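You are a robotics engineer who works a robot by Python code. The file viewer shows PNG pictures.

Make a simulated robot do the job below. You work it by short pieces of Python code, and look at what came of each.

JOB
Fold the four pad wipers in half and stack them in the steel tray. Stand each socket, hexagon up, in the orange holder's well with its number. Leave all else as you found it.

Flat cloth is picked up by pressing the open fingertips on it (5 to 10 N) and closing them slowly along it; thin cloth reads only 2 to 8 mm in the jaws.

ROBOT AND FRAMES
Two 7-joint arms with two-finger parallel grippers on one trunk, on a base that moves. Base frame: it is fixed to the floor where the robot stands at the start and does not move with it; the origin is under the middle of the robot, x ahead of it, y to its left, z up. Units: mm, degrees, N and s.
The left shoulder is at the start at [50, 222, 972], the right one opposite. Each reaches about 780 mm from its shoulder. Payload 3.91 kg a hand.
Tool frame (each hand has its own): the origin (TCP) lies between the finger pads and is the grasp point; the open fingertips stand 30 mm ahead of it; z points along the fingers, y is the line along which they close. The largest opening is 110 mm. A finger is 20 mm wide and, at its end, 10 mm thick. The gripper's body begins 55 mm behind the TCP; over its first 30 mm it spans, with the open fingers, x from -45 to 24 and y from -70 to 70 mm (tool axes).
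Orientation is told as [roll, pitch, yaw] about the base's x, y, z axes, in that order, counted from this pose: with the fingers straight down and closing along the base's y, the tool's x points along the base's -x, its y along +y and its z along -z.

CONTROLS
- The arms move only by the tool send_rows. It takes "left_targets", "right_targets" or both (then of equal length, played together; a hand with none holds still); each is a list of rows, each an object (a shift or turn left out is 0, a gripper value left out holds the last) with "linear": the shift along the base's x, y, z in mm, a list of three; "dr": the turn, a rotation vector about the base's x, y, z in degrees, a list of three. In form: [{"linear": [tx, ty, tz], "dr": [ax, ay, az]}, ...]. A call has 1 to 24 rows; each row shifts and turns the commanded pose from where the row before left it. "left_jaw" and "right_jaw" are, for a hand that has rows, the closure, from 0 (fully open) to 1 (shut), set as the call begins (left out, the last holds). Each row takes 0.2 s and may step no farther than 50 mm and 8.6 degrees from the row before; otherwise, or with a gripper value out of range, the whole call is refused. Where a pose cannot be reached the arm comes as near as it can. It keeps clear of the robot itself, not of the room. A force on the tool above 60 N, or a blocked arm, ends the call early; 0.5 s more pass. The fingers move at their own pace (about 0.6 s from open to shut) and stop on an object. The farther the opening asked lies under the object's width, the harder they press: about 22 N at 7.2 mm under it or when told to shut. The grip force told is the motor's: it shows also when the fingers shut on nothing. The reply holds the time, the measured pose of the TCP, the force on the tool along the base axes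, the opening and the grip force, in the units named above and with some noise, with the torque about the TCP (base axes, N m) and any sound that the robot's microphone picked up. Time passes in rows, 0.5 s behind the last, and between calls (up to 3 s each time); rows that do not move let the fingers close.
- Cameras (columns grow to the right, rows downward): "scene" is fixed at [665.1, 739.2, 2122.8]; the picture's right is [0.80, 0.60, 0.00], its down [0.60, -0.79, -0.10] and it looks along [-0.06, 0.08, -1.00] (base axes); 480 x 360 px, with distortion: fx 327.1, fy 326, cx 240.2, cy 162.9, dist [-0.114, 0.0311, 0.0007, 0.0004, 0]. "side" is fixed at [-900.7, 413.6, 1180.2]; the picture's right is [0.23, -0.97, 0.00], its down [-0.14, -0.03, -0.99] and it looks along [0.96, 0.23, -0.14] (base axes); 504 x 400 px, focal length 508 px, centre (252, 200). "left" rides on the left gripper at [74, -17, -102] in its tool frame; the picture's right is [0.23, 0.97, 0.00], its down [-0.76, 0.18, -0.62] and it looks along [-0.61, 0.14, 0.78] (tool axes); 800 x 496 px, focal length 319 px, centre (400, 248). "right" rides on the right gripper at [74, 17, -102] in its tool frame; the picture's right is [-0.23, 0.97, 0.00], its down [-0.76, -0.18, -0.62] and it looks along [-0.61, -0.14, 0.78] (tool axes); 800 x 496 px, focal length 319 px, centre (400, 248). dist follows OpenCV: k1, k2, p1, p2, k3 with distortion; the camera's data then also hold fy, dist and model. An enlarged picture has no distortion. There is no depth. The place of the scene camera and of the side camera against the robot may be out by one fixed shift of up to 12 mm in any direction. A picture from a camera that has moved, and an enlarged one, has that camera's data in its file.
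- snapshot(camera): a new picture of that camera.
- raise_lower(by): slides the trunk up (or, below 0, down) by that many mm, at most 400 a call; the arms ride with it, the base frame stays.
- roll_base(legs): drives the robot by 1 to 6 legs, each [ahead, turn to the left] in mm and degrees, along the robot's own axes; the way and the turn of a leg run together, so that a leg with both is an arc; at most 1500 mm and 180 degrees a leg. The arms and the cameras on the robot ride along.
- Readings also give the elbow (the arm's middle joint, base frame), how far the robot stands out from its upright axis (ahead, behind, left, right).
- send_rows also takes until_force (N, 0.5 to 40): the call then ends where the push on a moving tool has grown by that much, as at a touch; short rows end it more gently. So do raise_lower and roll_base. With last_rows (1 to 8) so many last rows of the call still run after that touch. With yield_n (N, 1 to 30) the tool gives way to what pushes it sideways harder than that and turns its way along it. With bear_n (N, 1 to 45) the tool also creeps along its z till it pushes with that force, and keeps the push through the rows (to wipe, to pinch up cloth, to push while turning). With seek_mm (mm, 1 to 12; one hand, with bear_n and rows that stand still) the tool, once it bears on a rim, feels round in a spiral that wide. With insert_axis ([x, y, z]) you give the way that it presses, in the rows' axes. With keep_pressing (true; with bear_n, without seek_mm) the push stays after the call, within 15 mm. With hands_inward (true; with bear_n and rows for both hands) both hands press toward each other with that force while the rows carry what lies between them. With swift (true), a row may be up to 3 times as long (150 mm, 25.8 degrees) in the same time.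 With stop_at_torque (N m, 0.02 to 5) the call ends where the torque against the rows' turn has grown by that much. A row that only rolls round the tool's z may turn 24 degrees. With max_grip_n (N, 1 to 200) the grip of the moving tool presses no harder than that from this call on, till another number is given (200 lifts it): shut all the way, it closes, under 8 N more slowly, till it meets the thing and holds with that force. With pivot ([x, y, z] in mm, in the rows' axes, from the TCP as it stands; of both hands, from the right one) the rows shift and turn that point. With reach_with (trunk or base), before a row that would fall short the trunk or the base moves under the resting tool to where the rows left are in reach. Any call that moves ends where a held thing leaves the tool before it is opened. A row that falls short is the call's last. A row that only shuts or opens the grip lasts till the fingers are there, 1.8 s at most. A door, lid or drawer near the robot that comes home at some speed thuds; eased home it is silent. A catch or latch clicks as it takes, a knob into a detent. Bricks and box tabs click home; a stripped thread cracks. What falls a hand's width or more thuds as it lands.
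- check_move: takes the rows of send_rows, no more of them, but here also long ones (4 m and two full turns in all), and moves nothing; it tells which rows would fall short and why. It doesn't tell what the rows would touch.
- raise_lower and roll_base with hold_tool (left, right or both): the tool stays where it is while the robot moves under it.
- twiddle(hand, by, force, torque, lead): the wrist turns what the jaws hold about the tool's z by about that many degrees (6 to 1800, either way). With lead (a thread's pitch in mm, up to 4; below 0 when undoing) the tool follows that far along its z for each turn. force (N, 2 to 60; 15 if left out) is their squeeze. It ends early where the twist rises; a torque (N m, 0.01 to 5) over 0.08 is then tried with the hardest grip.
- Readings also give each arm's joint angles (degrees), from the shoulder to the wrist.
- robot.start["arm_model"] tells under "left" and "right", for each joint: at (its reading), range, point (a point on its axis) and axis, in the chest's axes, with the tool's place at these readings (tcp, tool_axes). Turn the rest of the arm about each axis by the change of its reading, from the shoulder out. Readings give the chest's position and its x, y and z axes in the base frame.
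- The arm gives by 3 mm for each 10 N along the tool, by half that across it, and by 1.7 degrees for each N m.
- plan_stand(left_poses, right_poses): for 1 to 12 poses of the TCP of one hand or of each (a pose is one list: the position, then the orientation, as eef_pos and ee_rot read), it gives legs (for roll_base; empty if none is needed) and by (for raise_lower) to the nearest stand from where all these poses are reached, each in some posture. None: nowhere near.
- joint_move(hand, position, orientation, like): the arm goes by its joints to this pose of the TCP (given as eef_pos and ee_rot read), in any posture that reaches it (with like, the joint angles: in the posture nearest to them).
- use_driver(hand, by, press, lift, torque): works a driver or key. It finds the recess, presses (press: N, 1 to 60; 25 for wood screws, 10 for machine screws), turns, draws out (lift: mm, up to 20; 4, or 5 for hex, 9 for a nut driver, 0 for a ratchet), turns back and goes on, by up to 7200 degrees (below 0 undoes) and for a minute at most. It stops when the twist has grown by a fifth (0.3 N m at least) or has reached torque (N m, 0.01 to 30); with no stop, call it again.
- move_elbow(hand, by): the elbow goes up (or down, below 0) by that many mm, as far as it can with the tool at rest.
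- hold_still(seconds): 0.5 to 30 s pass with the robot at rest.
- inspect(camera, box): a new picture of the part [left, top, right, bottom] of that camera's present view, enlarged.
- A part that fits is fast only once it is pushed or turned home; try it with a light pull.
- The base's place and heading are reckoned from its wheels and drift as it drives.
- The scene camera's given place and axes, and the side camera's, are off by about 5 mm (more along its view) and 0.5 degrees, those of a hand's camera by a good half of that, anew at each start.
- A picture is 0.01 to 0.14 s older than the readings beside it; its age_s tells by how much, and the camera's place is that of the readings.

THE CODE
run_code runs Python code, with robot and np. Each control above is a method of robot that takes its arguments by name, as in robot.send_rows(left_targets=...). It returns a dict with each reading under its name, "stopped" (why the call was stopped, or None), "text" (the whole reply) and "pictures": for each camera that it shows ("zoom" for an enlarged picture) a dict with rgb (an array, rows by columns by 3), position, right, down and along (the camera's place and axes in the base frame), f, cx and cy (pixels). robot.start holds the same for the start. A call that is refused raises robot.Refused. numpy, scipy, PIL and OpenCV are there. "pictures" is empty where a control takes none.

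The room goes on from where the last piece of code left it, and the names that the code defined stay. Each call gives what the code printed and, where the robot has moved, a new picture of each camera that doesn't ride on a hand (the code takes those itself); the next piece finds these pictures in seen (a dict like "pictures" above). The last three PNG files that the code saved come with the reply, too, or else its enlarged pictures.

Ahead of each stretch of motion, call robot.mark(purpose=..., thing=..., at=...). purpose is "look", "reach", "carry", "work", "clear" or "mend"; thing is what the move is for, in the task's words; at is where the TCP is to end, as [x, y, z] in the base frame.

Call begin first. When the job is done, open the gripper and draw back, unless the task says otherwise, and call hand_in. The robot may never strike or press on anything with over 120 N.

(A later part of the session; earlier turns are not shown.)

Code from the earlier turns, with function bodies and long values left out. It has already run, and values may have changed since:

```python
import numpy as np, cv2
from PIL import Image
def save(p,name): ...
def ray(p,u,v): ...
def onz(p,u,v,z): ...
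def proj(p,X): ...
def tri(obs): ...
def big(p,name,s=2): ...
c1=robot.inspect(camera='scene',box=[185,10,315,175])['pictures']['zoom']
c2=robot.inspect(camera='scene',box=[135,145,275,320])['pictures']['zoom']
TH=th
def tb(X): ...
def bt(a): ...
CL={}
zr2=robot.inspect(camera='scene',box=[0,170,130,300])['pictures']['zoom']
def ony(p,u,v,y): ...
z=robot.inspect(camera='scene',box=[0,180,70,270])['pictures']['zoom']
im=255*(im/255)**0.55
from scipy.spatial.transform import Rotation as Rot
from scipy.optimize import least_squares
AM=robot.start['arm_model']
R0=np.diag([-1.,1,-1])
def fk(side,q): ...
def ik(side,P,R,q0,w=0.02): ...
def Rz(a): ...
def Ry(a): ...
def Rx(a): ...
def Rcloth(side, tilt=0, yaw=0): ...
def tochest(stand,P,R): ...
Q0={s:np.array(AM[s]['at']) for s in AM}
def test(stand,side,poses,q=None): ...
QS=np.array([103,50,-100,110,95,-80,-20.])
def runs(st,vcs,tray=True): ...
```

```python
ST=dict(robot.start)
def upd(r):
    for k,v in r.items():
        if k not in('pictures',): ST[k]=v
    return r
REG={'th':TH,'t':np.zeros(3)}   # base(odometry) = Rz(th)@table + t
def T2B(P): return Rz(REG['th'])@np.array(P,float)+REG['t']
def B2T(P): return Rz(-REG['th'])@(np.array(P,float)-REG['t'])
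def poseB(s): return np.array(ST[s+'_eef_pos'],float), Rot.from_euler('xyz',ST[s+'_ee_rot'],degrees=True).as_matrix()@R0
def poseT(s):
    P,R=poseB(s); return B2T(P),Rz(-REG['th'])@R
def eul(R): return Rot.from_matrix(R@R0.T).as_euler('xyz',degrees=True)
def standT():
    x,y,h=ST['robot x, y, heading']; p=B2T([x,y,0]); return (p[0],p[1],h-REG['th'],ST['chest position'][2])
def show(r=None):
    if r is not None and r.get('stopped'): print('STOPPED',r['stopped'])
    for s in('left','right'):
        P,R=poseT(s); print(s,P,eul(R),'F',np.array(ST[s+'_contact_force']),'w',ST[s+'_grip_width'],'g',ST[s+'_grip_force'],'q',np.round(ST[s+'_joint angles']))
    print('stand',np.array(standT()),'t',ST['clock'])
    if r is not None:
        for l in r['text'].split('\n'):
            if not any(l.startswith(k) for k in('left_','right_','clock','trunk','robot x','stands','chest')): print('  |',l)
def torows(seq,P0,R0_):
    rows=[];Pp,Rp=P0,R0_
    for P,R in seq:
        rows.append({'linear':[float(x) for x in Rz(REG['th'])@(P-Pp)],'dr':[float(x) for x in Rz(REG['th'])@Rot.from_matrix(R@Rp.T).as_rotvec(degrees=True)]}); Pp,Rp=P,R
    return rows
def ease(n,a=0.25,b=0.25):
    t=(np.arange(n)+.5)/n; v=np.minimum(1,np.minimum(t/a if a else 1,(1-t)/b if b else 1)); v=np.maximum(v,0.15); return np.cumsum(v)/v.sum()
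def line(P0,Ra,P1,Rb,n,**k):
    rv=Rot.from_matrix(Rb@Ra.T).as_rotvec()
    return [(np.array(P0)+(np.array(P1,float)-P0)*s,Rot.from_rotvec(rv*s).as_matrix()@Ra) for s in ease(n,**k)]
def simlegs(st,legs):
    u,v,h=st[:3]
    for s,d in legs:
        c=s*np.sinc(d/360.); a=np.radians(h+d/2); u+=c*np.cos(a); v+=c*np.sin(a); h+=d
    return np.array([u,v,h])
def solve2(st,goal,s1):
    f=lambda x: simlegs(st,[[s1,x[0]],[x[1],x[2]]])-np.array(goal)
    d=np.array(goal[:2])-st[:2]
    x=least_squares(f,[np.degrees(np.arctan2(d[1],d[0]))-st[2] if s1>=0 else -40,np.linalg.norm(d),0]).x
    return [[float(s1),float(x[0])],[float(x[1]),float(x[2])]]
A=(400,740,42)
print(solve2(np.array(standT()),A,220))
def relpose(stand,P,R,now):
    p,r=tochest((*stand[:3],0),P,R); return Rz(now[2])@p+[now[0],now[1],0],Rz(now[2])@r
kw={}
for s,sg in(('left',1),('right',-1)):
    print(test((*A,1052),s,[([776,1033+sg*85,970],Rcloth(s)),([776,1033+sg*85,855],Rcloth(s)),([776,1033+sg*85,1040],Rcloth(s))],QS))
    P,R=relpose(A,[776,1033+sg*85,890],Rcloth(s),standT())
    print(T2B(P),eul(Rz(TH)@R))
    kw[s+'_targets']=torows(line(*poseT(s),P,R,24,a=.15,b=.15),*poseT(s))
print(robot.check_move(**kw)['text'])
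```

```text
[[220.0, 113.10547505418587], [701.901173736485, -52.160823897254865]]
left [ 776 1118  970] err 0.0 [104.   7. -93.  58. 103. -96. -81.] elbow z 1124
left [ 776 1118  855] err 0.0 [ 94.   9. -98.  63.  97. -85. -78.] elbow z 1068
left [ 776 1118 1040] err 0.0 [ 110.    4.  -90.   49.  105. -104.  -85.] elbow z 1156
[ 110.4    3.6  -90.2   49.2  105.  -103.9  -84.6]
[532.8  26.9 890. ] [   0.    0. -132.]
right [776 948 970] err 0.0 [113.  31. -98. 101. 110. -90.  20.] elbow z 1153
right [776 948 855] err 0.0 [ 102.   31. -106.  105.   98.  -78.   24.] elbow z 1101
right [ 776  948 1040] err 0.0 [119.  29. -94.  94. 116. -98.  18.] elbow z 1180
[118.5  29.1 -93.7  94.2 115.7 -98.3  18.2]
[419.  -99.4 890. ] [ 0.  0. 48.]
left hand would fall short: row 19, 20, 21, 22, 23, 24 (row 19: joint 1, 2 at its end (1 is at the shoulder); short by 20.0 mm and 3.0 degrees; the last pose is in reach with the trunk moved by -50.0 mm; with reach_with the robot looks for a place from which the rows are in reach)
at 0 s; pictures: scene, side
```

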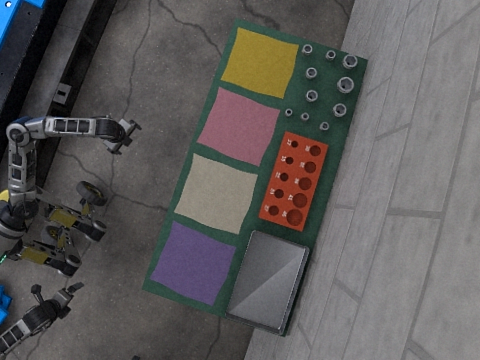

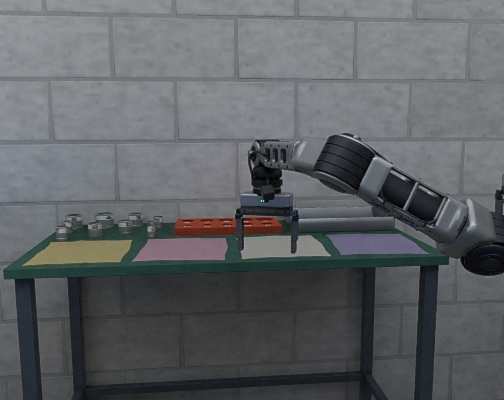

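```python
now=standT()
tgt={s:relpose(A,[776,1033+sg*85,975],Rcloth(s),now) for s,sg in(('left',1),('right',-1))}
robot.mark(purpose='reach',thing='yellow pad wiper',at=[float(x) for x in T2B([776,1118,975])])
r=upd(robot.raise_lower(by=80)); show(r)
r=upd(robot.send_rows(right_targets=torows(line(*poseT('right'),*tgt['right'],9),*poseT('right')),right_jaw=0.53)); show(r)
r=upd(robot.joint_move(hand='left',position=[float(x) for x in T2B(tgt['left'][0])],orientation=[float(x) for x in eul(Rz(TH)@tgt['left'][1])],like=[104,7,-93,58,103,-96,-81])); show(r)
```

```text
left [ 392.6  551.8 1009.7] [  0.    0.  -18.9] F [-0.9  1.  -0.6] w 110.0 g 0.0 q [ 35. 127. -48.  80. 120. -89. -35.]
right [ 398.3  -68.1 1041.2] [  0.   0. -19.] F [0.7 1.3 0. ] w 110.0 g 0.0 q [117.   1. -90.  76. 116. -97.  77.]
stand [  -0.4   -2.4  -18.9 1052.8] t 1.5
left [ 392.4  551.8 1010.6] [  0.    0.  -18.9] F [-0.5 -0.3 -1.2] w 110.0 g 0.0 q [ 35. 127. -48.  80. 120. -89. -35.]
right [ 363.3 -230.2  975.3] [ 0.1 -0.1 29.3] F [1.6 1.7 0.3] w 52.0 g 0.1 q [106.  32. -88. 101. 105. -97.  22.]
stand [  -0.4   -2.4  -18.9 1052.4] t 3.7
  | right joints allow a turn about the tool's z of: [180.0, -190.0]
left [ 512.7 -148.4  974.4] [  -0.3    0.  -150.8] F [-2.1  1.6 -0.1] w 110.0 g 0.0 q [104.   6. -92.  57. 102. -97. -81.]
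right [ 363.8 -229.9  975.8] [-0.  -0.1 29.2] F [0.4 1.2 1.3] w 52.0 g 0.1 q [106.  32. -88. 101. 105. -97.  22.]
stand [  -0.4   -2.4  -18.9 1052.6] t 8.1
at 8 s; pictures: scene, side
```

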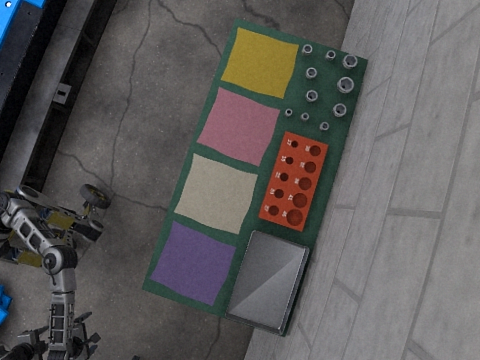

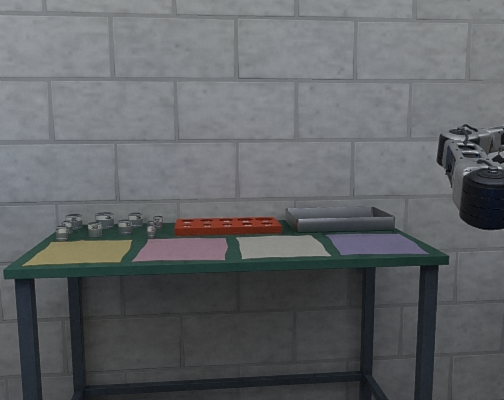

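```python
legs=solve2(np.array(standT()),A,220); print(legs)
r=upd(robot.roll_base(legs=legs)); show(r)
def snap(c): return robot.snapshot(camera=c)['pictures'][c]
pl=snap('left');pr=snap('right'); save(pl,'a.png'); save(pr,'b.png')
```

```text
[[220.0, 113.10547505418587], [701.901173736485, -52.160823897254865]]
left [ 763.7 1117.3  974.8] [  0.   -0.1 -89.5] F [-1.8 -0.5 -0.8] w 110.0 g 0.1 q [104.   7. -92.  57. 102. -97. -81.]
right [765.4 946.7 976.2] [ 0.  -0.1 90.6] F [ 0.8  0.7 -0.5] w 52.0 g 0.1 q [106.  32. -88. 101. 105. -97.  22.]
stand [ 386.7  735.4   42.8 1052.5] t 17.0
  | cut short: leg 1, 2
at 17 s; pictures: scene, side, a.png, b.png
```

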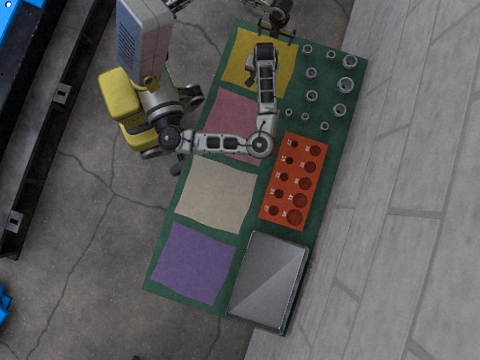

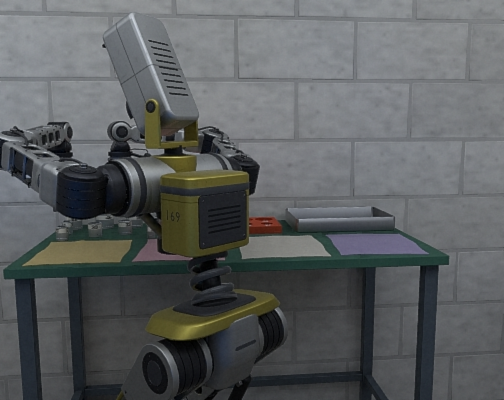

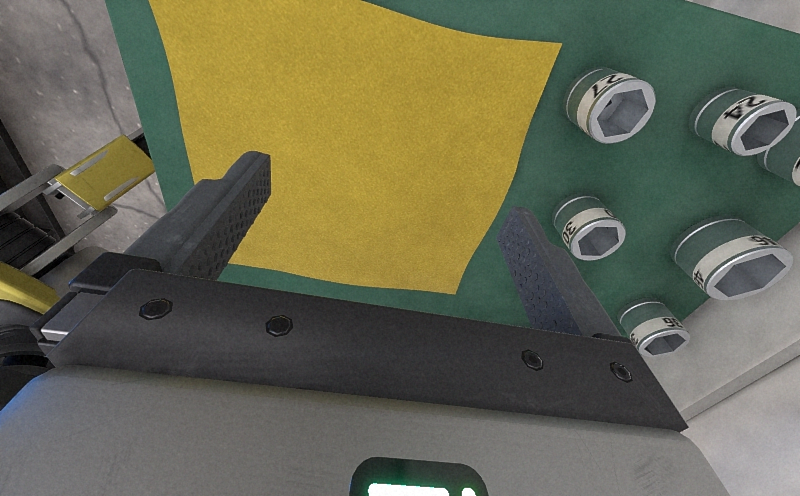

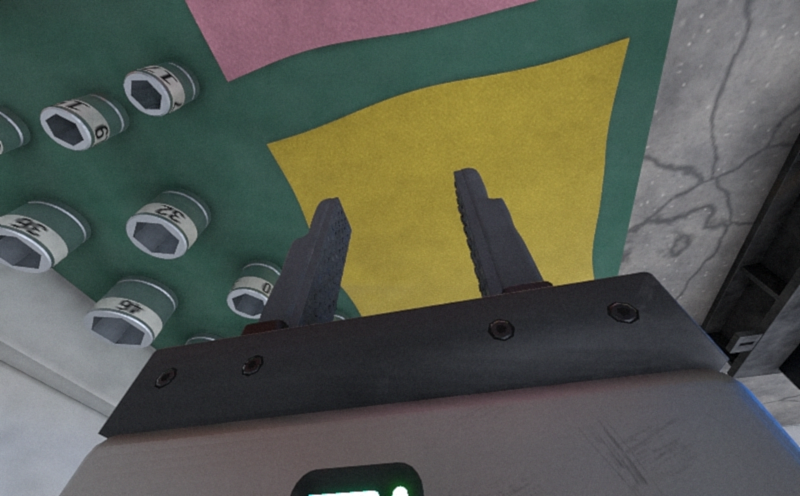

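```python
print(r['text'])
X,e=tri([(pl,457,294),(pr,267.5,144)]); print('far right corner',B2T(X),e)
for z in (820,824,828,832):
    print(z,'FL',B2T(onz(pl,562.5,43,z)),'FR',B2T(onz(pl,457,294,z)),B2T(onz(pr,267.5,144,z)),'NR',B2T(onz(pr,629,38,z)),'pinkFL',B2T(onz(pr,228,81,z)))
print(CL['yellow'])
def ortho(p,z,u0,u1,v0,v1,s=2.):
    # picture: up = +u, left = +v
    uu=np.arange(u1,u0,-1/s); vv=np.arange(v1,v0,-1/s)
    G=np.stack(np.meshgrid(uu,vv,indexing='ij'),-1).reshape(-1,2)
    P=np.c_[G,np.full(len(G),z)]@Rz(REG['th']).T+REG['t']
    px=proj(p,P); bad=((P-p['position'])@np.array(p['along']))<1; px[bad]=-1
    px=px.reshape(len(uu),len(vv),2).astype(np.float32)-0.5
    return cv2.remap(np.asarray(p['rgb']).astype(np.uint8),px[...,0],px[...,1],cv2.INTER_CUBIC)
def grid(im,u0,u1,v0,v1,s=2.,st=50):
    im=im.copy()
    for u in range(int(np.ceil(u0/st)*st),int(u1),st):
        y=int(round((u1-u)*s)); cv2.line(im,(0,y),(im.shape[1],y),(255,255,255),1); cv2.putText(im,str(u),(2,y-2),0,.4,(0,255,255),1)
    for v in range(int(np.ceil(v0/st)*st),int(v1),st):
        x=int(round((v1-v)*s)); cv2.line(im,(x,0),(x,im.shape[0]),(255,255,255),1); cv2.putText(im,str(v),(x+2,12),0,.4,(0,255,255),1)
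    return im
bx=(600,960,860,1200)
Image.fromarray(np.hstack([grid(ortho(p,826,*bx),*bx) for p in (pl,pr)])).save('a.png')
z=robot.inspect(camera='left',box=[420,20,600,300])['pictures']['zoom']; save(z,'b.png')
```

```text
clock: 17.0
left_eef_pos: [359.6, 1304.7, 974.8]
left_ee_rot: [0.0, -0.1, -70.6]
left_contact_force: [-1.8, -0.5, -0.8]
left_torque: [0.08, 0.05, 0.13]
left_grip_width: 110.0
left_grip_force: 0.1
left_joint angles: [104.2, 6.7, -92.2, 57.4, 102.3, -97.2, -80.8]
left_elbow: [83.0, 1235.0, 1125.0]
right_eef_pos: [416.6, 1143.9, 976.2]
right_ee_rot: [0.0, -0.1, 109.5]
right_contact_force: [0.8, 0.7, -0.5]
right_torque: [0.03, 0.41, -0.11]
right_grip_width: 52.0
right_grip_force: 0.1
right_joint angles: [105.8, 31.7, -88.3, 100.7, 105.2, -97.1, 22.1]
right_elbow: [592.0, 918.0, 1125.0]
trunk travel left (down, up): [-295.0, 188.0]
robot x, y, heading: [127.0, 821.1, 61.7]
stands out: [590.0, 290.0, 300.0, 420.0]
chest position: [128.8, 823.8, 1052.5]
chest axes: [[0.4778, 0.8785, 0.0], [-0.8785, 0.4778, -0.0001], [-0.0001, 0.0, 1.0]]
cut short: leg 1, 2
far right corner [873.9 942.1 823.3] [0.1724342154459011, 0.17243421544569387]
820 FL [ 859.9 1190.7  820. ] FR [875.4 938.9 820. ] [875.7 943.  820. ] NR [601.3 929.3 820. ] pinkFL [882.  893.7 820. ]
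824 FL [ 858.1 1190.7  824. ] FR [873.4 942.9 824. ] [873.8 941.9 824. ] NR [603.5 928.4 824. ] pinkFL [879.9 893.4 824. ]
828 FL [ 856.4 1190.7  828. ] FR [871.4 946.8 828. ] [871.8 940.8 828. ] NR [605.8 927.5 828. ] pinkFL [877.8 893.  828. ]
832 FL [ 854.6 1190.8  832. ] FR [869.4 950.7 832. ] [869.8 939.7 832. ] NR [608.1 926.7 832. ] pinkFL [875.8 892.7 832. ]
[[ 639.6 1153.5  828. ]
 [ 908.  1158.   828. ]
 [ 913.6  910.8  828. ]
 [ 645.4  908.7  828. ]]
at 17 s; pictures: a.png, b.png
```

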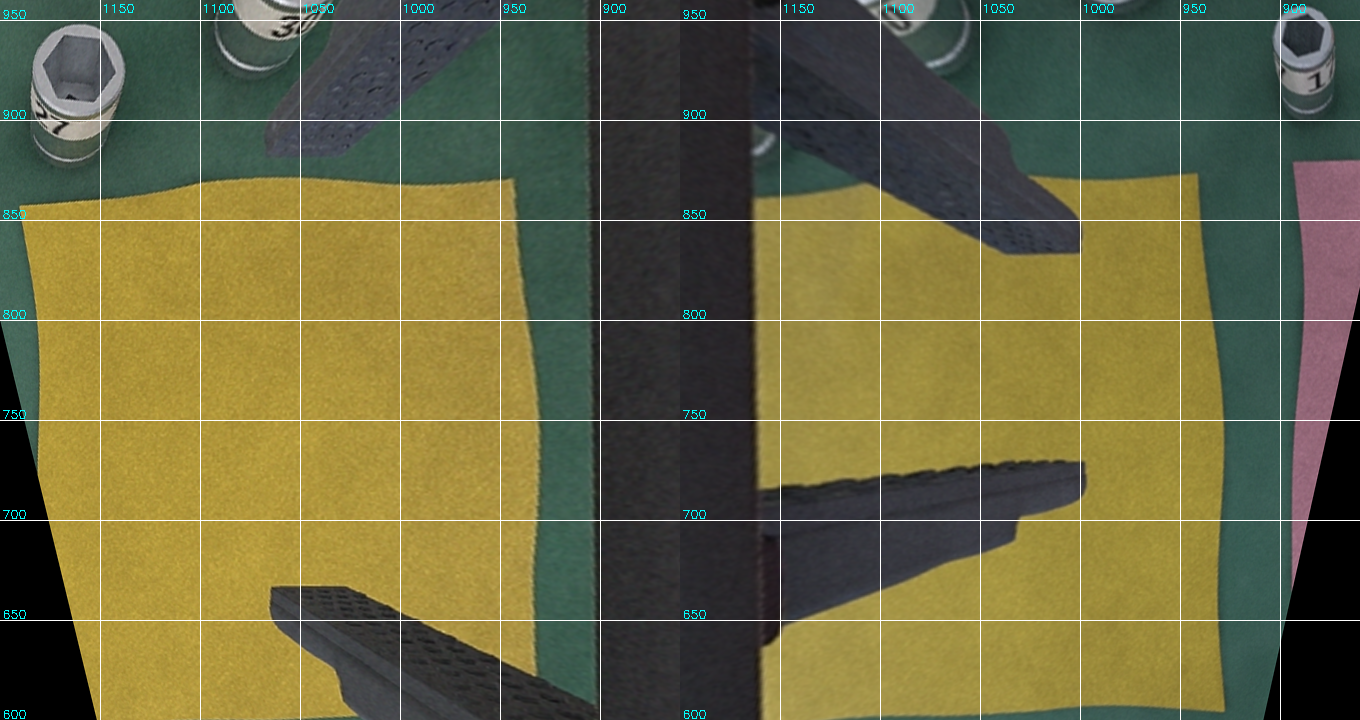

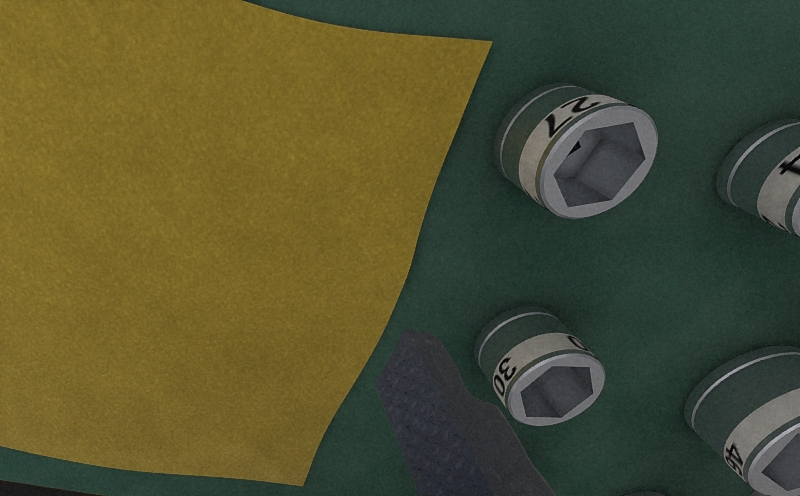

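```python
def register(pairs,zc=None):
    # pairs: (table xy, base xyz)
    a=np.array([p[0][:2] for p in pairs],float); b=np.array([p[1][:2] for p in pairs],float)
    ca,cb=a.mean(0),b.mean(0); H=(a-ca).T@(b-cb); th=np.degrees(np.arctan2(H[0,1]-H[1,0],H[0,0]+H[1,1]))
    t=cb-Rz(th)[:2,:2]@ca
    REG['th']=th; REG['t']=np.r_[t,0]
    print('REG',REG,'res',(a@Rz(th)[:2,:2].T+t-b).round(1).tolist())
ZC=823.5
register([(CL['yellow'][1],onz(pl,562.5,43,ZC)),(CL['yellow'][2],onz(pl,457,294,ZC)),(CL['yellow'][2],onz(pr,267.5,144,ZC)),(CL['yellow'][3],onz(pr,629,38,ZC)),(CL['pink'][1],onz(pr,228,81,ZC))])
show()
zb=robot.inspect(camera='side',box=[100,130,320,400])['pictures']['zoom']
im=np.asarray(zb['rgb']).astype(float); im=255*(im/255)**0.7
Image.fromarray(im.astype(np.uint8)).resize((1008,800),Image.BICUBIC).save('a.png')
zb2=robot.inspect(camera='scene',box=[90,30,230,190])['pictures']['zoom']; big(zb2,'b.png')
```

```text
REG {'th': np.float64(21.332639036905302), 't': array([ 0.7, -5.9,  0. ])} res [[0.0, -1.8], [0.1, -0.1], [-0.4, 0.1], [2.3, 1.3], [-1.9, 0.6]]
left [ 811.  1090.2  974.8] [  0.   -0.1 -91.9] F [-1.8 -0.5 -0.8] w 110.0 g 0.1 q [104.   7. -92.  57. 102. -97. -81.]
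right [805.6 919.7 976.2] [ 0.  -0.1 88.2] F [ 0.8  0.7 -0.5] w 52.0 g 0.1 q [106.  32. -88. 101. 105. -97.  22.]
stand [ 418.4  724.4   40.4 1052.5] t 17.0
at 17 s; pictures: a.png, b.png
```

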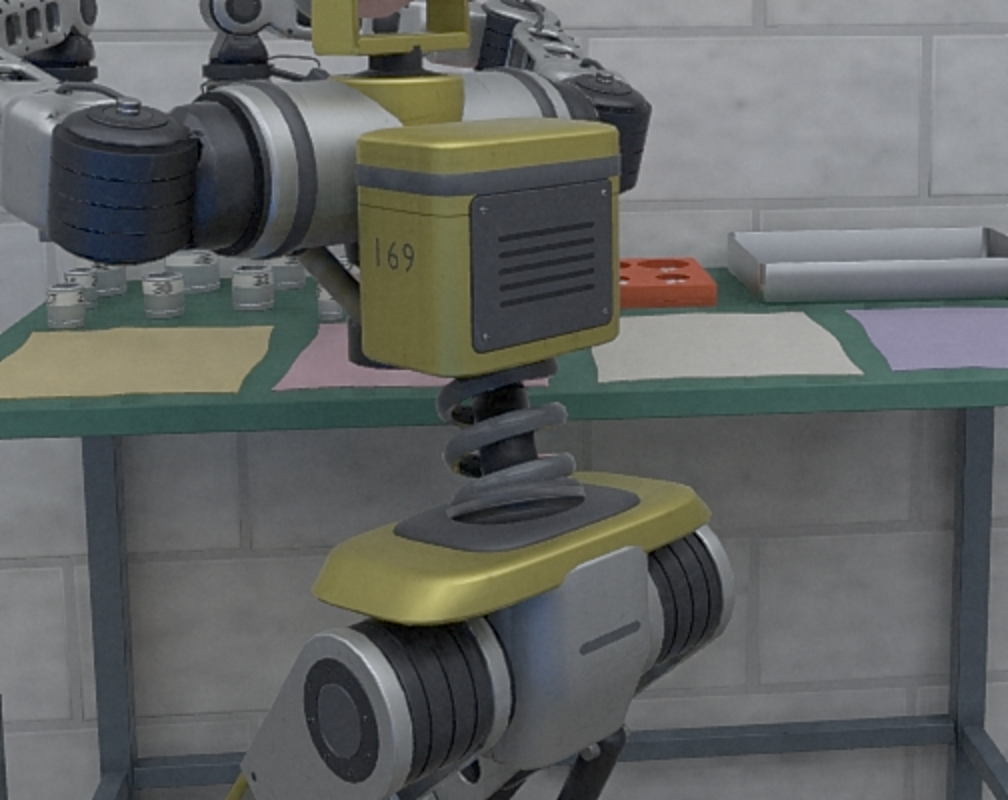

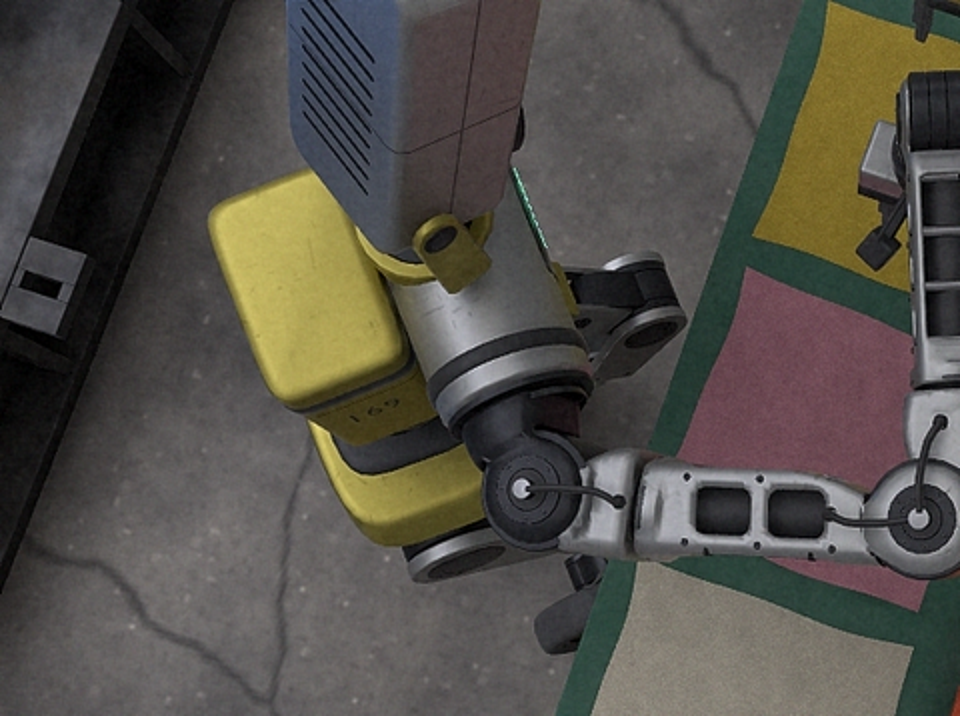

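```python
REG0={'th':TH,'t':np.zeros(3)}
def ortho0(p,*a,**k):
    sv=dict(REG); REG.update(REG0); im=ortho(p,*a,**k); REG.update(sv); return im
from scipy import ndimage as ndi
MID={}
ims=[]
for k,p in (('yellow',c1),('pink',c1),('beige',c2),('purple',c2)):
    vc=CL[k][:,1].mean(); bx=(620,935,round(vc)-150,round(vc)+150)
    im=ortho0(p,828,*bx); f=cv2.GaussianBlur(im,(0,0),1.5).astype(float)
    cen=f[280:340,280:320].reshape(-1,3).mean(0); gr=np.array([45,85,68.])
    m=((f-gr)@(cen-gr))/np.sum((cen-gr)**2)>0.5
    lab,_=ndi.label(m); m=ndi.binary_fill_holes(lab==lab[310,300])
    cols=np.where(m.sum(0)>450)[0]
    far=np.array([935-np.where(m[:,c])[0].min()/2 for c in cols]); near=np.array([935-(np.where(m[:,c])[0].max()+1)/2 for c in cols]); vv=bx[3]-cols/2
    yy,xx=np.nonzero(m); cu,cv_=935-(yy.mean()+.5)/2,bx[3]-(xx.mean()+.5)/2
    pf=np.polyfit(vv[20:-20],((far+near)/2)[20:-20],1)
    print(k,'centroid %.1f %.1f'%(cu,cv_),'slope deg %.1f'%np.degrees(-np.arctan(pf[0])),'mid',((far+near)/2)[20::50],'len',(far-near)[20::50], 'corner yaw %.1f'%np.degrees(-np.arctan2((CL[k][0,0]+CL[k][1,0]-CL[k][2,0]-CL[k][3,0]),(CL[k][0,1]+CL[k][1,1]-CL[k][2,1]-CL[k][3,1]))), CL[k].mean(0))
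    ims.append(grid(im,*bx))
Image.fromarray(np.vstack([np.hstack(ims[:2]),np.hstack(ims[2:])])).save('a.png')
def onx(p,u,v,x):
    # intersect with the robot's sagittal plane, true pose; give robot-frame point
    st=standT(); o,d=ray(p,u,v); o=Rz(-st[2])@(tb(o)-[st[0],st[1],0]); d=Rz(-st[2])@tb(d); return o+d*(x-o[1])/d[1]
for nm,u,v,y in [('lowcyl',352,365,0),('pack bottom',450,375,100),('spring',500,430,0),('pelvis',315,592,180),('pelvis top',335,548,170)]: print(nm,onx(zb,u/2,v/2,y))
```

```text
yellow centroid 779.9 1029.4 slope deg 0.5 mid [775.  777.8 780.5 781.8 782.5 782.2 781.8 780.5 779.  778.2] len [267.  263.5 264.  267.5 271.  269.5 265.5 263.  265.  268.5] corner yaw 1.3 [ 776.7 1032.7  828. ]
pink centroid 779.7 743.3 slope deg -3.5 mid [783.5 783.8 783.8 783.2 782.8 781.2 778.8 775.  771.5] len [265.  262.5 264.5 268.5 271.5 270.5 267.5 265.  266. ] corner yaw -3.0 [776.7 747.  828. ]
beige centroid 779.9 455.9 slope deg -0.6 mid [777.2 779.8 781.2 782.2 782.5 782.2 780.8 779.2 777.2 776. ] len [267.5 263.5 264.5 267.5 271.  270.5 266.5 263.5 265.5 269. ] corner yaw -0.1 [776.4 459.7 828. ]
purple centroid 779.4 168.4 slope deg -4.5 mid [785.5 785.2 784.2 783.2 782.2 780.2 777.8 773.5 769.2] len [265.  262.5 264.5 269.5 271.5 270.5 267.5 266.  267.5] corner yaw -3.8 [776.7 171.8 828. ]
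lowcyl [111.7   0.  879.6]
pack bottom [-139.8  100.   934.6]
spring [-72.8   0.  862.6]
pelvis [-97.1 180.  797.5]
pelvis top [-106.4  170.   827. ]
at 17 s; pictures: a.png
```

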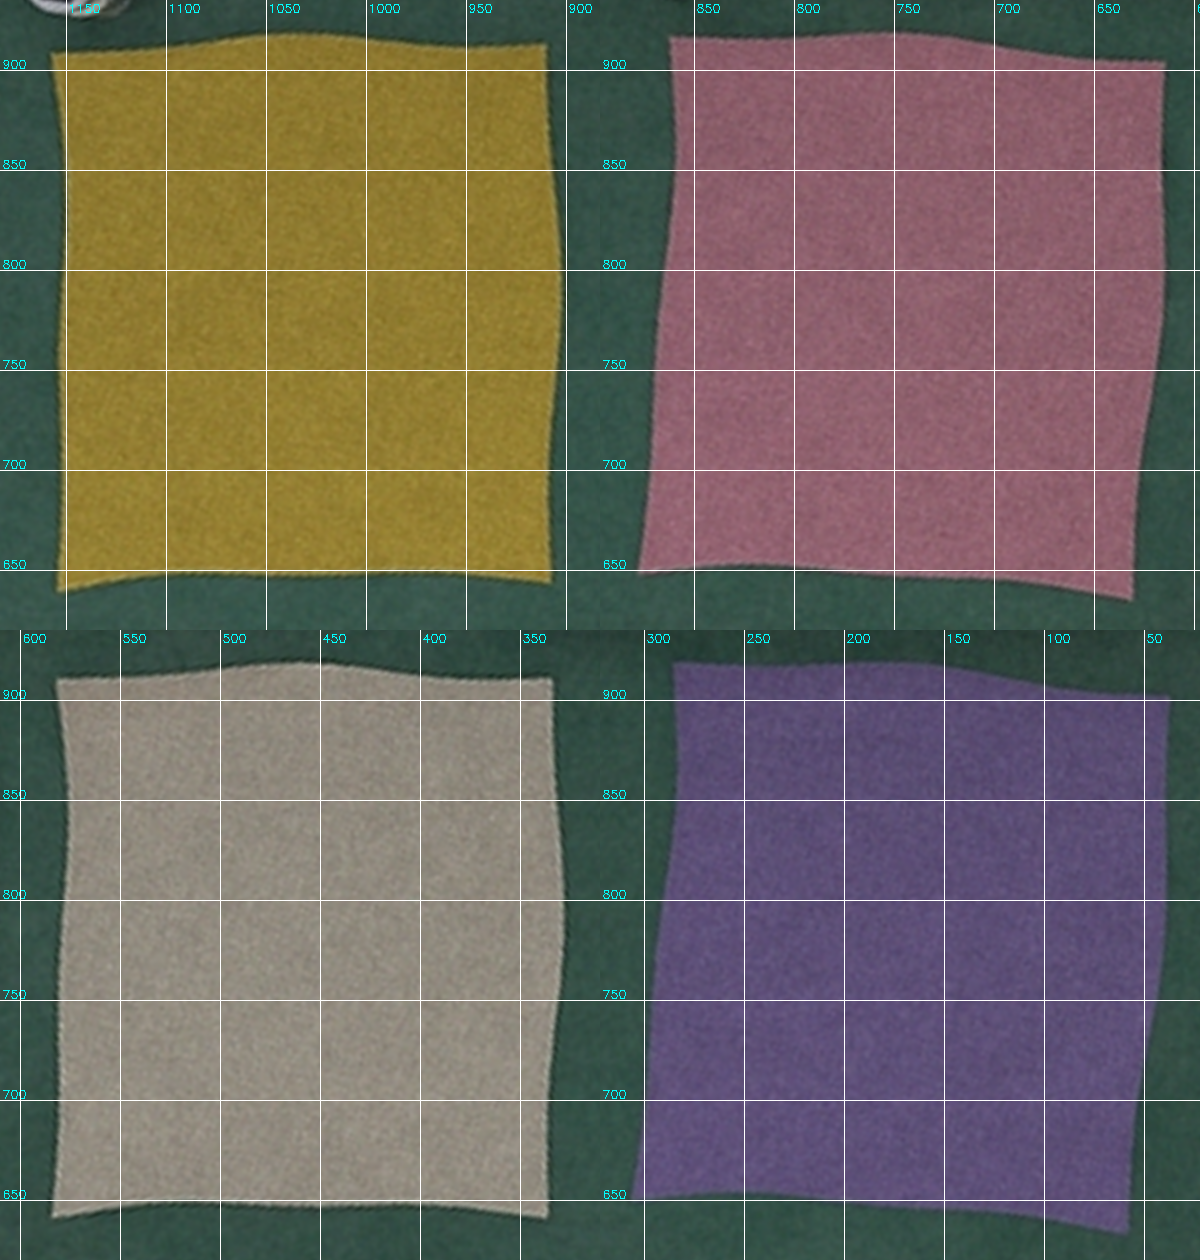

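```python
MID={'yellow':(779.3,1029.5,0.6),'pink':(779.3,743.3,-3.4),'beige':(779.3,456,-0.5),'purple':(779.3,168.5,-4.3)}
HS=85.
SIDES=(('left',1),('right',-1))
def pairpose(u,v,z,yaw=0,tilt=0,hs=None):
    hs=HS if hs is None else hs
    return {s:(np.array([u,v,z],float)+Rz(yaw)@[0,sg*hs,0],Rcloth(s,tilt,yaw)) for s,sg in SIDES}
def send2(seqs,**k):
    kw={s+'_targets':torows(q,*poseT(s)) for s,q in seqs.items()}
    return upd(robot.send_rows(**kw,**k))
def chk2(seqs):
    kw={s+'_targets':torows(q,*poseT(s)) for s,q in seqs.items()}
    return robot.check_move(**kw)['text']
def still(n): return [{'linear':[0,0,0],'dr':[0,0,0]} for _ in range(n)]
def mark(p,t,P): robot.mark(purpose=p,thing=t,at=[float(x) for x in T2B(P)])
u,v,yw=MID['yellow']
g=pairpose(u,v,ZC+30+7,yw)
mark('reach','yellow pad wiper',g['left'][0])
seqs={}
for s,_ in SIDES:
    P0,Ra=poseT(s); P1,Rb=g[s]; q=line(P0,Ra,P1,Rb,9); n=len(q)
    w=np.minimum(1,ease(n)*1.25)
    seqs[s]=[(np.r_[P0[:2]+(P1-P0)[:2]*w[i],q[i][0][2]],q[i][1]) for i in range(n)]
r=send2(seqs,left_jaw=0.53,right_jaw=0.53); show(r)
r=upd(robot.send_rows(left_targets=still(6),right_targets=still(6),bear_n=7)); show(r)
pl=snap('left');pr=snap('right'); save(pl,'a.png'); save(pr,'b.png')
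```

```text
left [ 778.6 1114.7  860.3] [ -0.1   0.  -89.2] F [-1.4 -0.2 -0.9] w 52.0 g 0.0 q [ 94.  17. -97.  72.  95. -86. -75.]
right [780.5 944.8 860. ] [ 0.   0.1 90.8] F [-1.1  1.5  0.5] w 52.0 g 0.0 q [ 94.  26. -96. 102.  93. -86.  25.]
stand [ 418.6  724.5   40.4 1053.8] t 19.3
  | left joints allow a turn about the tool's z of: [90.0, -250.0]
  | right joints allow a turn about the tool's z of: [150.0, -190.0]
left [ 778.3 1114.4  851.4] [  0.1   0.1 -89.2] F [-2.5  0.   7.3] w 52.0 g 0.0 q [ 93.  17. -97.  71.  94. -85. -75.]
right [780.1 944.5 851.3] [ 0.   0.1 90.9] F [-0.4 -0.2  9.6] w 52.0 g 0.0 q [ 93.  26. -96. 102.  92. -85.  25.]
stand [ 418.6  724.5   40.4 1054.1] t 20.6
  | left joints allow a turn about the tool's z of: [90.0, -250.0]
  | right joints allow a turn about the tool's z of: [150.0, -190.0]
at 21 s; pictures: scene, side, a.png, b.png
```

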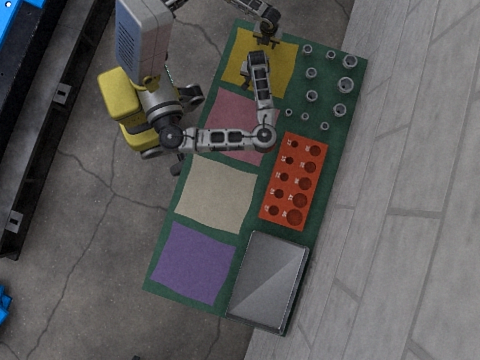

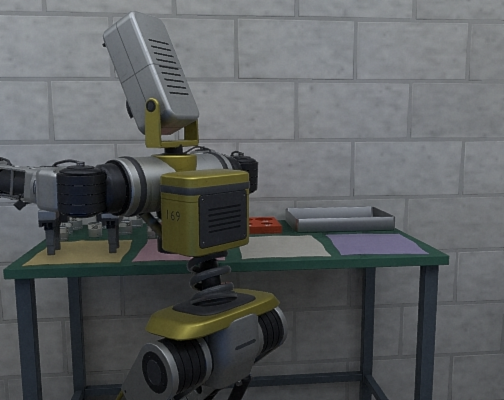

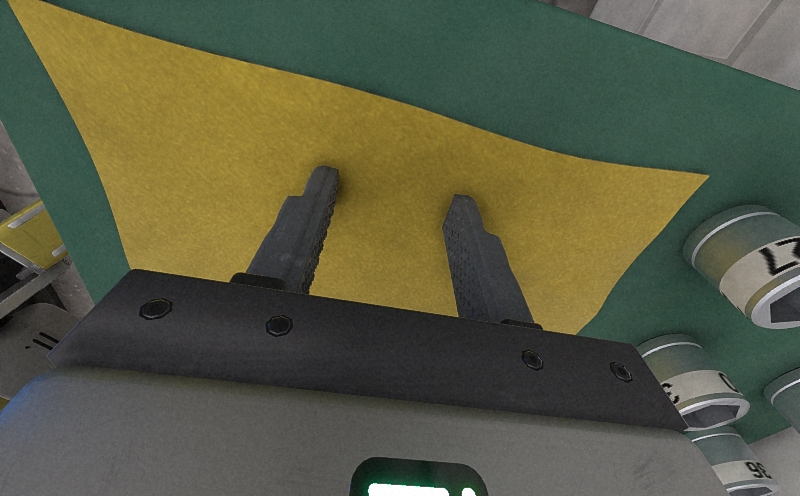

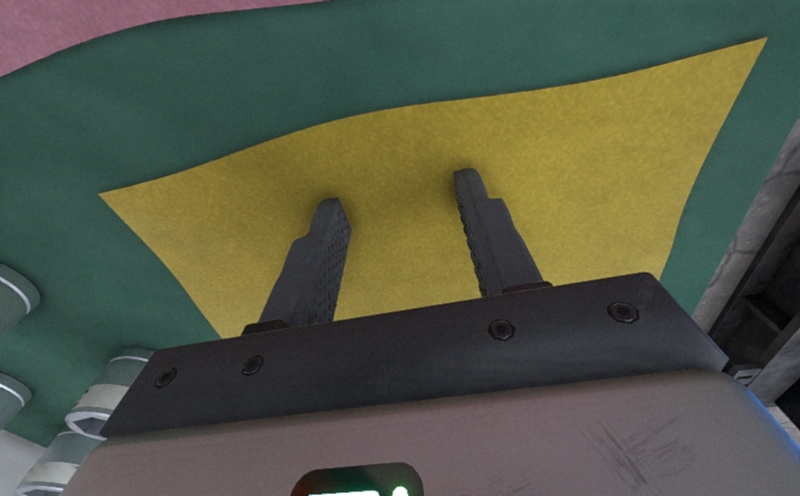

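```python
for z in (821,823): print([B2T(onz(pl,8,1,z)),B2T(onz(pl,710,176,z)),B2T(onz(pr,99,194,z)),B2T(onz(pr,767,38,z))])
mark('work','yellow pad wiper',poseT('left')[0])
r=upd(robot.send_rows(left_targets=still(8),right_targets=still(8),bear_n=7,left_jaw=1,right_jaw=1,max_grip_n=7.5)); show(r)
pl=snap('left');pr=snap('right'); save(pl,'a.png'); save(pr,'b.png')
```

```text
[array([ 635.3, 1154.7,  821. ]), array([ 912.2, 1158.7,  821. ]), array([917.1, 912. , 821. ]), array([640.4, 909.6, 821. ])]
[array([ 637.1, 1155.2,  823. ]), array([ 909.9, 1159.2,  823. ]), array([914.8, 911.4, 823. ]), array([642.3, 909. , 823. ])]
left [ 779.  1114.1  851.4] [ -0.    0.2 -89.4] F [-2.8  0.1  6.7] w 2.5 g 7.9 q [ 92.  16. -97.  71.  94. -85. -75.]
right [780.5 945.1 851.4] [-0.3  0.  90.5] F [-0.4  0.3  7.3] w 2.5 g 7.1 q [ 93.  26. -96. 102.  91. -85.  25.]
stand [ 418.6  724.5   40.4 1053.8] t 27.2
  | left joints allow a turn about the tool's z of: [90.0, -250.0]
  | right joints allow a turn about the tool's z of: [150.0, -190.0]
at 27 s; pictures: scene, side, a.png, b.png
```

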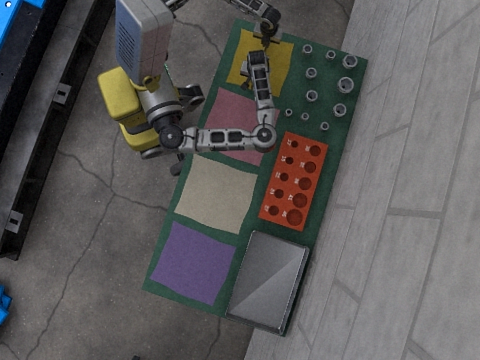

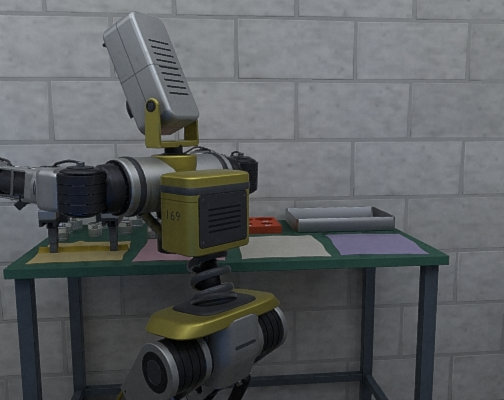

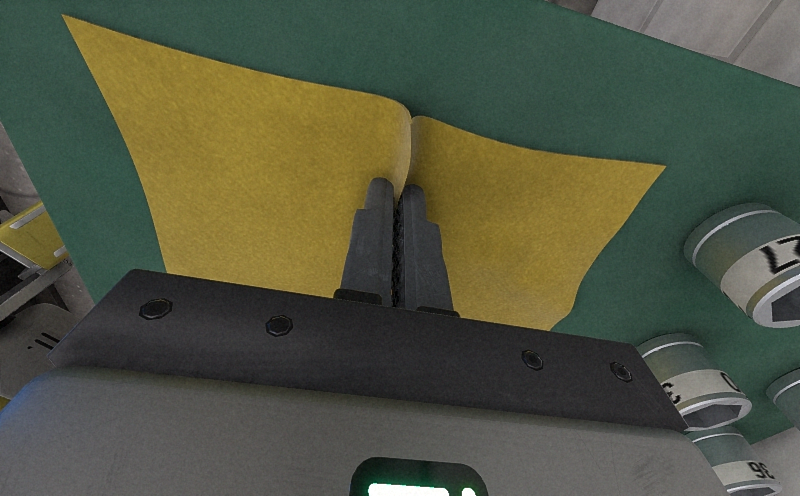

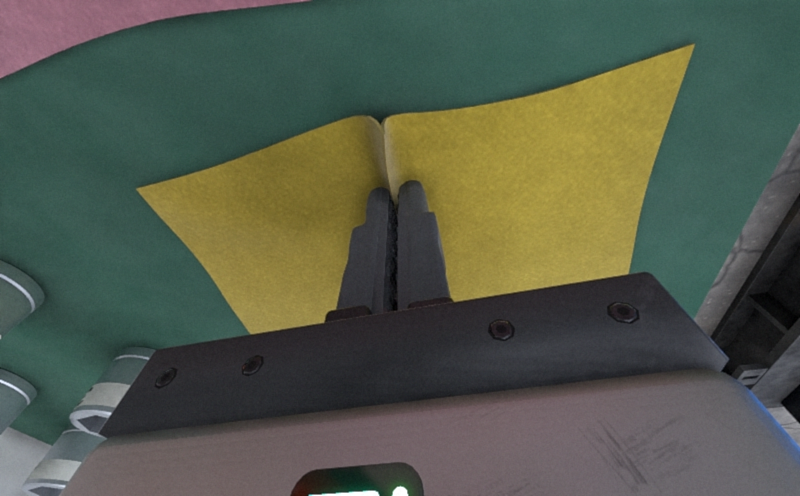

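```python
def go2(g,n,chk=False,ez={},**k):
    seqs={s:line(*poseT(s),*g[s],n,**ez) for s in g}
    if chk: print(chk2(seqs)); return
    return send2(seqs,**k)
g=pairpose(779.7,1029.6,1040,0.6)
mark('work','yellow pad wiper',g['left'][0])
r=go2(g,12,left_jaw=1,right_jaw=1,max_grip_n=200,ez=dict(a=.35,b=.25)); show(r)
pl=snap('left');pr=snap('right'); 
Image.fromarray(np.vstack([pl['rgb'],pr['rgb']]).astype(np.uint8)).save('a.png')
z=robot.inspect(camera='side',box=[0,130,170,290])['pictures']['zoom']; big(z,'b.png')
```

```text
left [ 778.4 1114.5 1035.7] [ -0.2   0.  -89.5] F [-2.2 -1.5 -0.5] w 2.5 g 7.2 q [ 109.   12.  -88.   60.  104. -104.  -80.]
right [ 780.5  944.6 1037.9] [ 0.2  0.  91. ] F [-2.3  1.5  0.2] w 2.3 g 22.2 q [ 110.   24.  -83.   92.  110. -104.   21.]
stand [ 418.6  724.5   40.4 1052.6] t 30.1
  | left joints allow a turn about the tool's z of: [90.0, -260.0]
  | right joints allow a turn about the tool's z of: [180.0, -190.0]
at 31 s; pictures: scene, side, a.png, b.png
```

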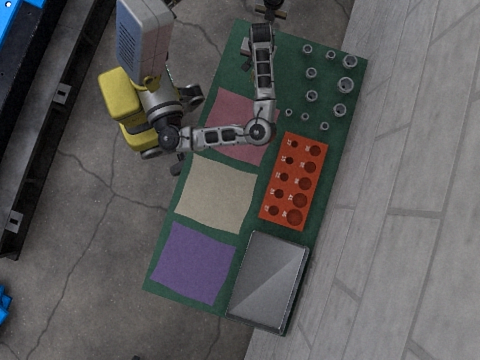

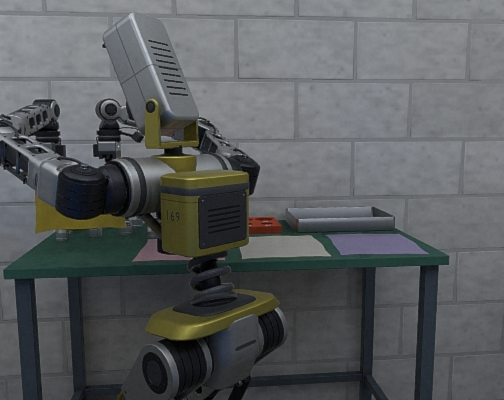

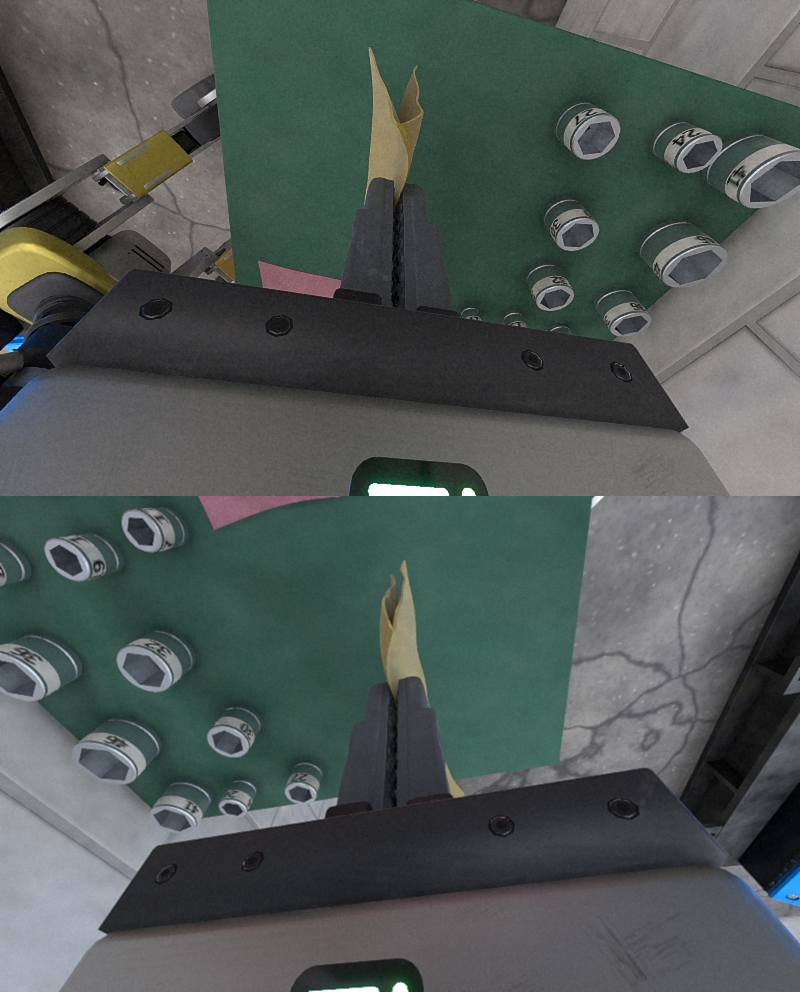

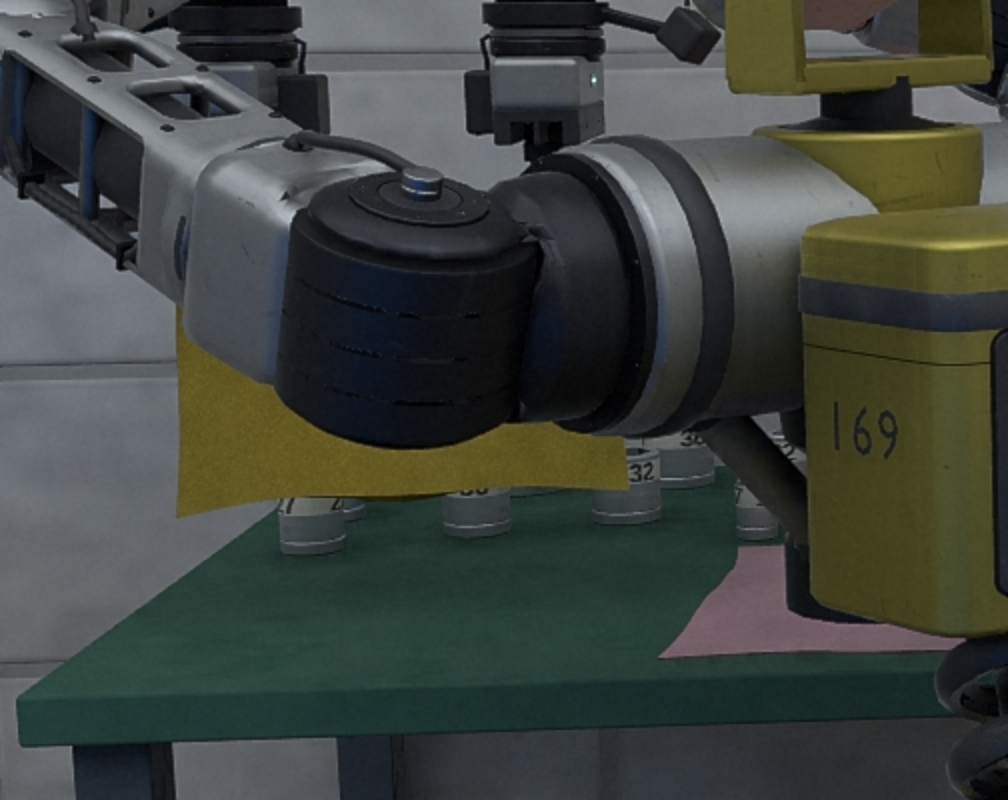

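```python
def onu(p,u,v,uu,REGx=REG0):
    o,d=ray(p,u,v); o=Rz(-REGx['th'])@(o-REGx['t']); d=Rz(-REGx['th'])@d; return o+d*(uu-o[0])/d[0]
print(onu(z,89,258,779),onu(z,200,248,779),onu(z,314,245,779),'lowcyl',onu(z,420,310,450))
def tippose(u,v,z,tilt,yaw=0,hs=None):
    d=Rz(yaw)@np.array([np.sin(np.radians(tilt)),0,-np.cos(np.radians(tilt))]); c=np.array([u,v,z])-30*d
    return pairpose(*c,yaw,tilt,hs)
def runs(st,names,tray=True):
  print('STAND',st)
  for side,sg in SIDES:
    ps=[]
    for k in names:
        u,v,y=MID[k]; ps+=[pairpose(u,v,852,y)[side],pairpose(u,v,1037,y)[side]]
    if tray: ps+=[tippose(1140,202,1000,15)[side],tippose(1135,202,935,20)[side],tippose(1025,202,839,30)[side]]
    test(st,side,ps,QS)
runs((490,400,0,1052),['purple','beige','pink'])
runs((500,370,5,1052),['purple','beige','pink'])
for s1 in (-350,-420,-500): print(solve2(np.array(standT()),(490,380,0),s1))
```

```text
[ 779.  1172.7  879.3] [ 779.  1047.   888.8] [779.  916.4 889.9] lowcyl [450.  770.5 890.4]
STAND (490, 400, 0, 1052)
left [785.7 253.3 852. ] err 0.0 [ 98. -13. -98.  90.  98. -80.   7.] elbow z 1087
left [ 785.7  253.3 1037. ] err 0.0 [115. -13. -79.  79. 113. -99.   2.] elbow z 1174
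left [780. 541. 852.] err 0.0 [ 96.  47. -99. 137.  90. -84.  -1.] elbow z 1071
left [ 780.  541. 1037.] err 0.0 [ 117.   45.  -80.  125.  123. -102.   -6.] elbow z 1157
left [784.3 828.2 852. ] err 0.0 [ 97. 100. -99. 122.  88. -90. -71.] elbow z 1045
left [ 784.3  828.2 1037. ] err 0.0 [ 24. 115.  -6. 111. 119. -99. -77.] elbow z 1173
left [1132.2  287.  1029. ] err 215.1 [-66. 147.  78.  96.  94. -47. -27.] elbow z 1154
left [1124.7  287.   963.2] err 209.5 [-66. 147.  71.  99.  87. -41. -22.] elbow z 1152
left [1010.  287.  865.] err 180.8 [-66. 147.  64. 115.  69. -40.  -1.] elbow z 1149
right [772.9  83.7 852. ] err 0.0 [ 100.   88. -103.  137.   88.  -88.  -37.] elbow z 1053
right [ 772.9   83.7 1037. ] err 0.0 [ 124.   79.  -87.  125.  118. -115.  -33.] elbow z 1097
right [778.6 371.  852. ] err 0.0 [ 95.  21. -96. 125.  91. -84.  13.] elbow z 1074
right [ 778.6  371.  1037. ] err 0.0 [ 113.   21.  -76.  114.  119. -100.    9.] elbow z 1167
right [774.3 658.4 852. ] err 42.6 [ 87. -23. -90.  76.  87. -82.  13.] elbow z 1039
right [ 774.3  658.4 1037. ] err 42.3 [127. -23. -90.  67. 126. -82.   3.] elbow z 1211
right [1132.2  117.  1029. ] err 0.0 [ 112.   23. -109.   36.  107.  -86.  -79.] elbow z 1152
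right [1124.7  117.   963.2] err 0.0 [ 110.   34. -111.   58.  102.  -72.  -67.] elbow z 1133
right [1010.  117.  865.] err 0.0 [ 106.   59. -114.  107.   70.  -58.  -35.] elbow z 1090
STAND (500, 370, 5, 1052)
left [785.7 253.3 852. ] err 0.0 [ 98. -13. -98.  94.  97. -80.   7.] elbow z 1089
left [ 785.7  253.3 1037. ] err 0.0 [115. -12. -78.  84. 114. -99.   1.] elbow z 1176
left [780. 541. 852.] err 0.0 [ 95.  48. -98. 136.  90. -85.  -8.] elbow z 1069
left [ 780.  541. 1037.] err 0.0 [ 117.   46.  -80.  124.  122. -102.  -12.] elbow z 1154
left [784.3 828.2 852. ] err 0.0 [ 97.  94. -99. 116.  89. -89. -76.] elbow z 1049
left [ 784.3  828.2 1037. ] err 0.1 [ 165.   82. -136.  106.  106. -115.  -75.] elbow z 1100
left [1132.2  287.  1029. ] err 50.3 [107. -23. -90.  19.  92. -81. -53.] elbow z 1129
left [1124.7  287.   963.2] err 27.7 [100. -23. -90.  23.  84. -76. -48.] elbow z 1097
left [1010.  287.  865.] err 0.0 [  94.   -8. -100.   73.   67.  -76.   -8.] elbow z 1070
right [772.9  83.7 852. ] err 2.7 [  99.   93. -102.  144.   88.  -89.  -30.] elbow z 1048
right [ 772.9   83.7 1037. ] err 0.0 [ 137.   82.  -96.  131.  124. -115.  -24.] elbow z 1095
right [778.6 371.  852. ] err 0.0 [ 101.   19. -102.  126.   94.  -77.   21.] elbow z 1104
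right [ 778.6  371.  1037. ] err 0.0 [118.  21. -81. 115. 122. -95.  13.] elbow z 1189
right [774.3 658.4 852. ] err 45.6 [ 87. -23. -90.  74.  87. -81.  15.] elbow z 1039
right [ 774.3  658.4 1037. ] err 46.6 [125. -23. -90.  65. 125. -82.   7.] elbow z 1205
right [1132.2  117.  1029. ] err 0.0 [ 116.   34. -110.   54.  105.  -85.  -67.] elbow z 1161
right [1124.7  117.   963.2] err 0.0 [ 113.   42. -112.   71.   98.  -73.  -58.] elbow z 1137
right [1010.  117.  865.] err 0.0 [ 108.   65. -116.  115.   66.  -62.  -28.] elbow z 1088
[[-350.0, -170.35718210060134], [704.2174619099666, 129.98982113750662]]
[[-420.0, -163.81085194063226], [746.4842404725746, 123.44349097753755]]
[[-500.0, 114.2559865790728], [103.54783014340993, -154.62334754216752]]
at 31 s; pictures: none, as the robot has not moved
```

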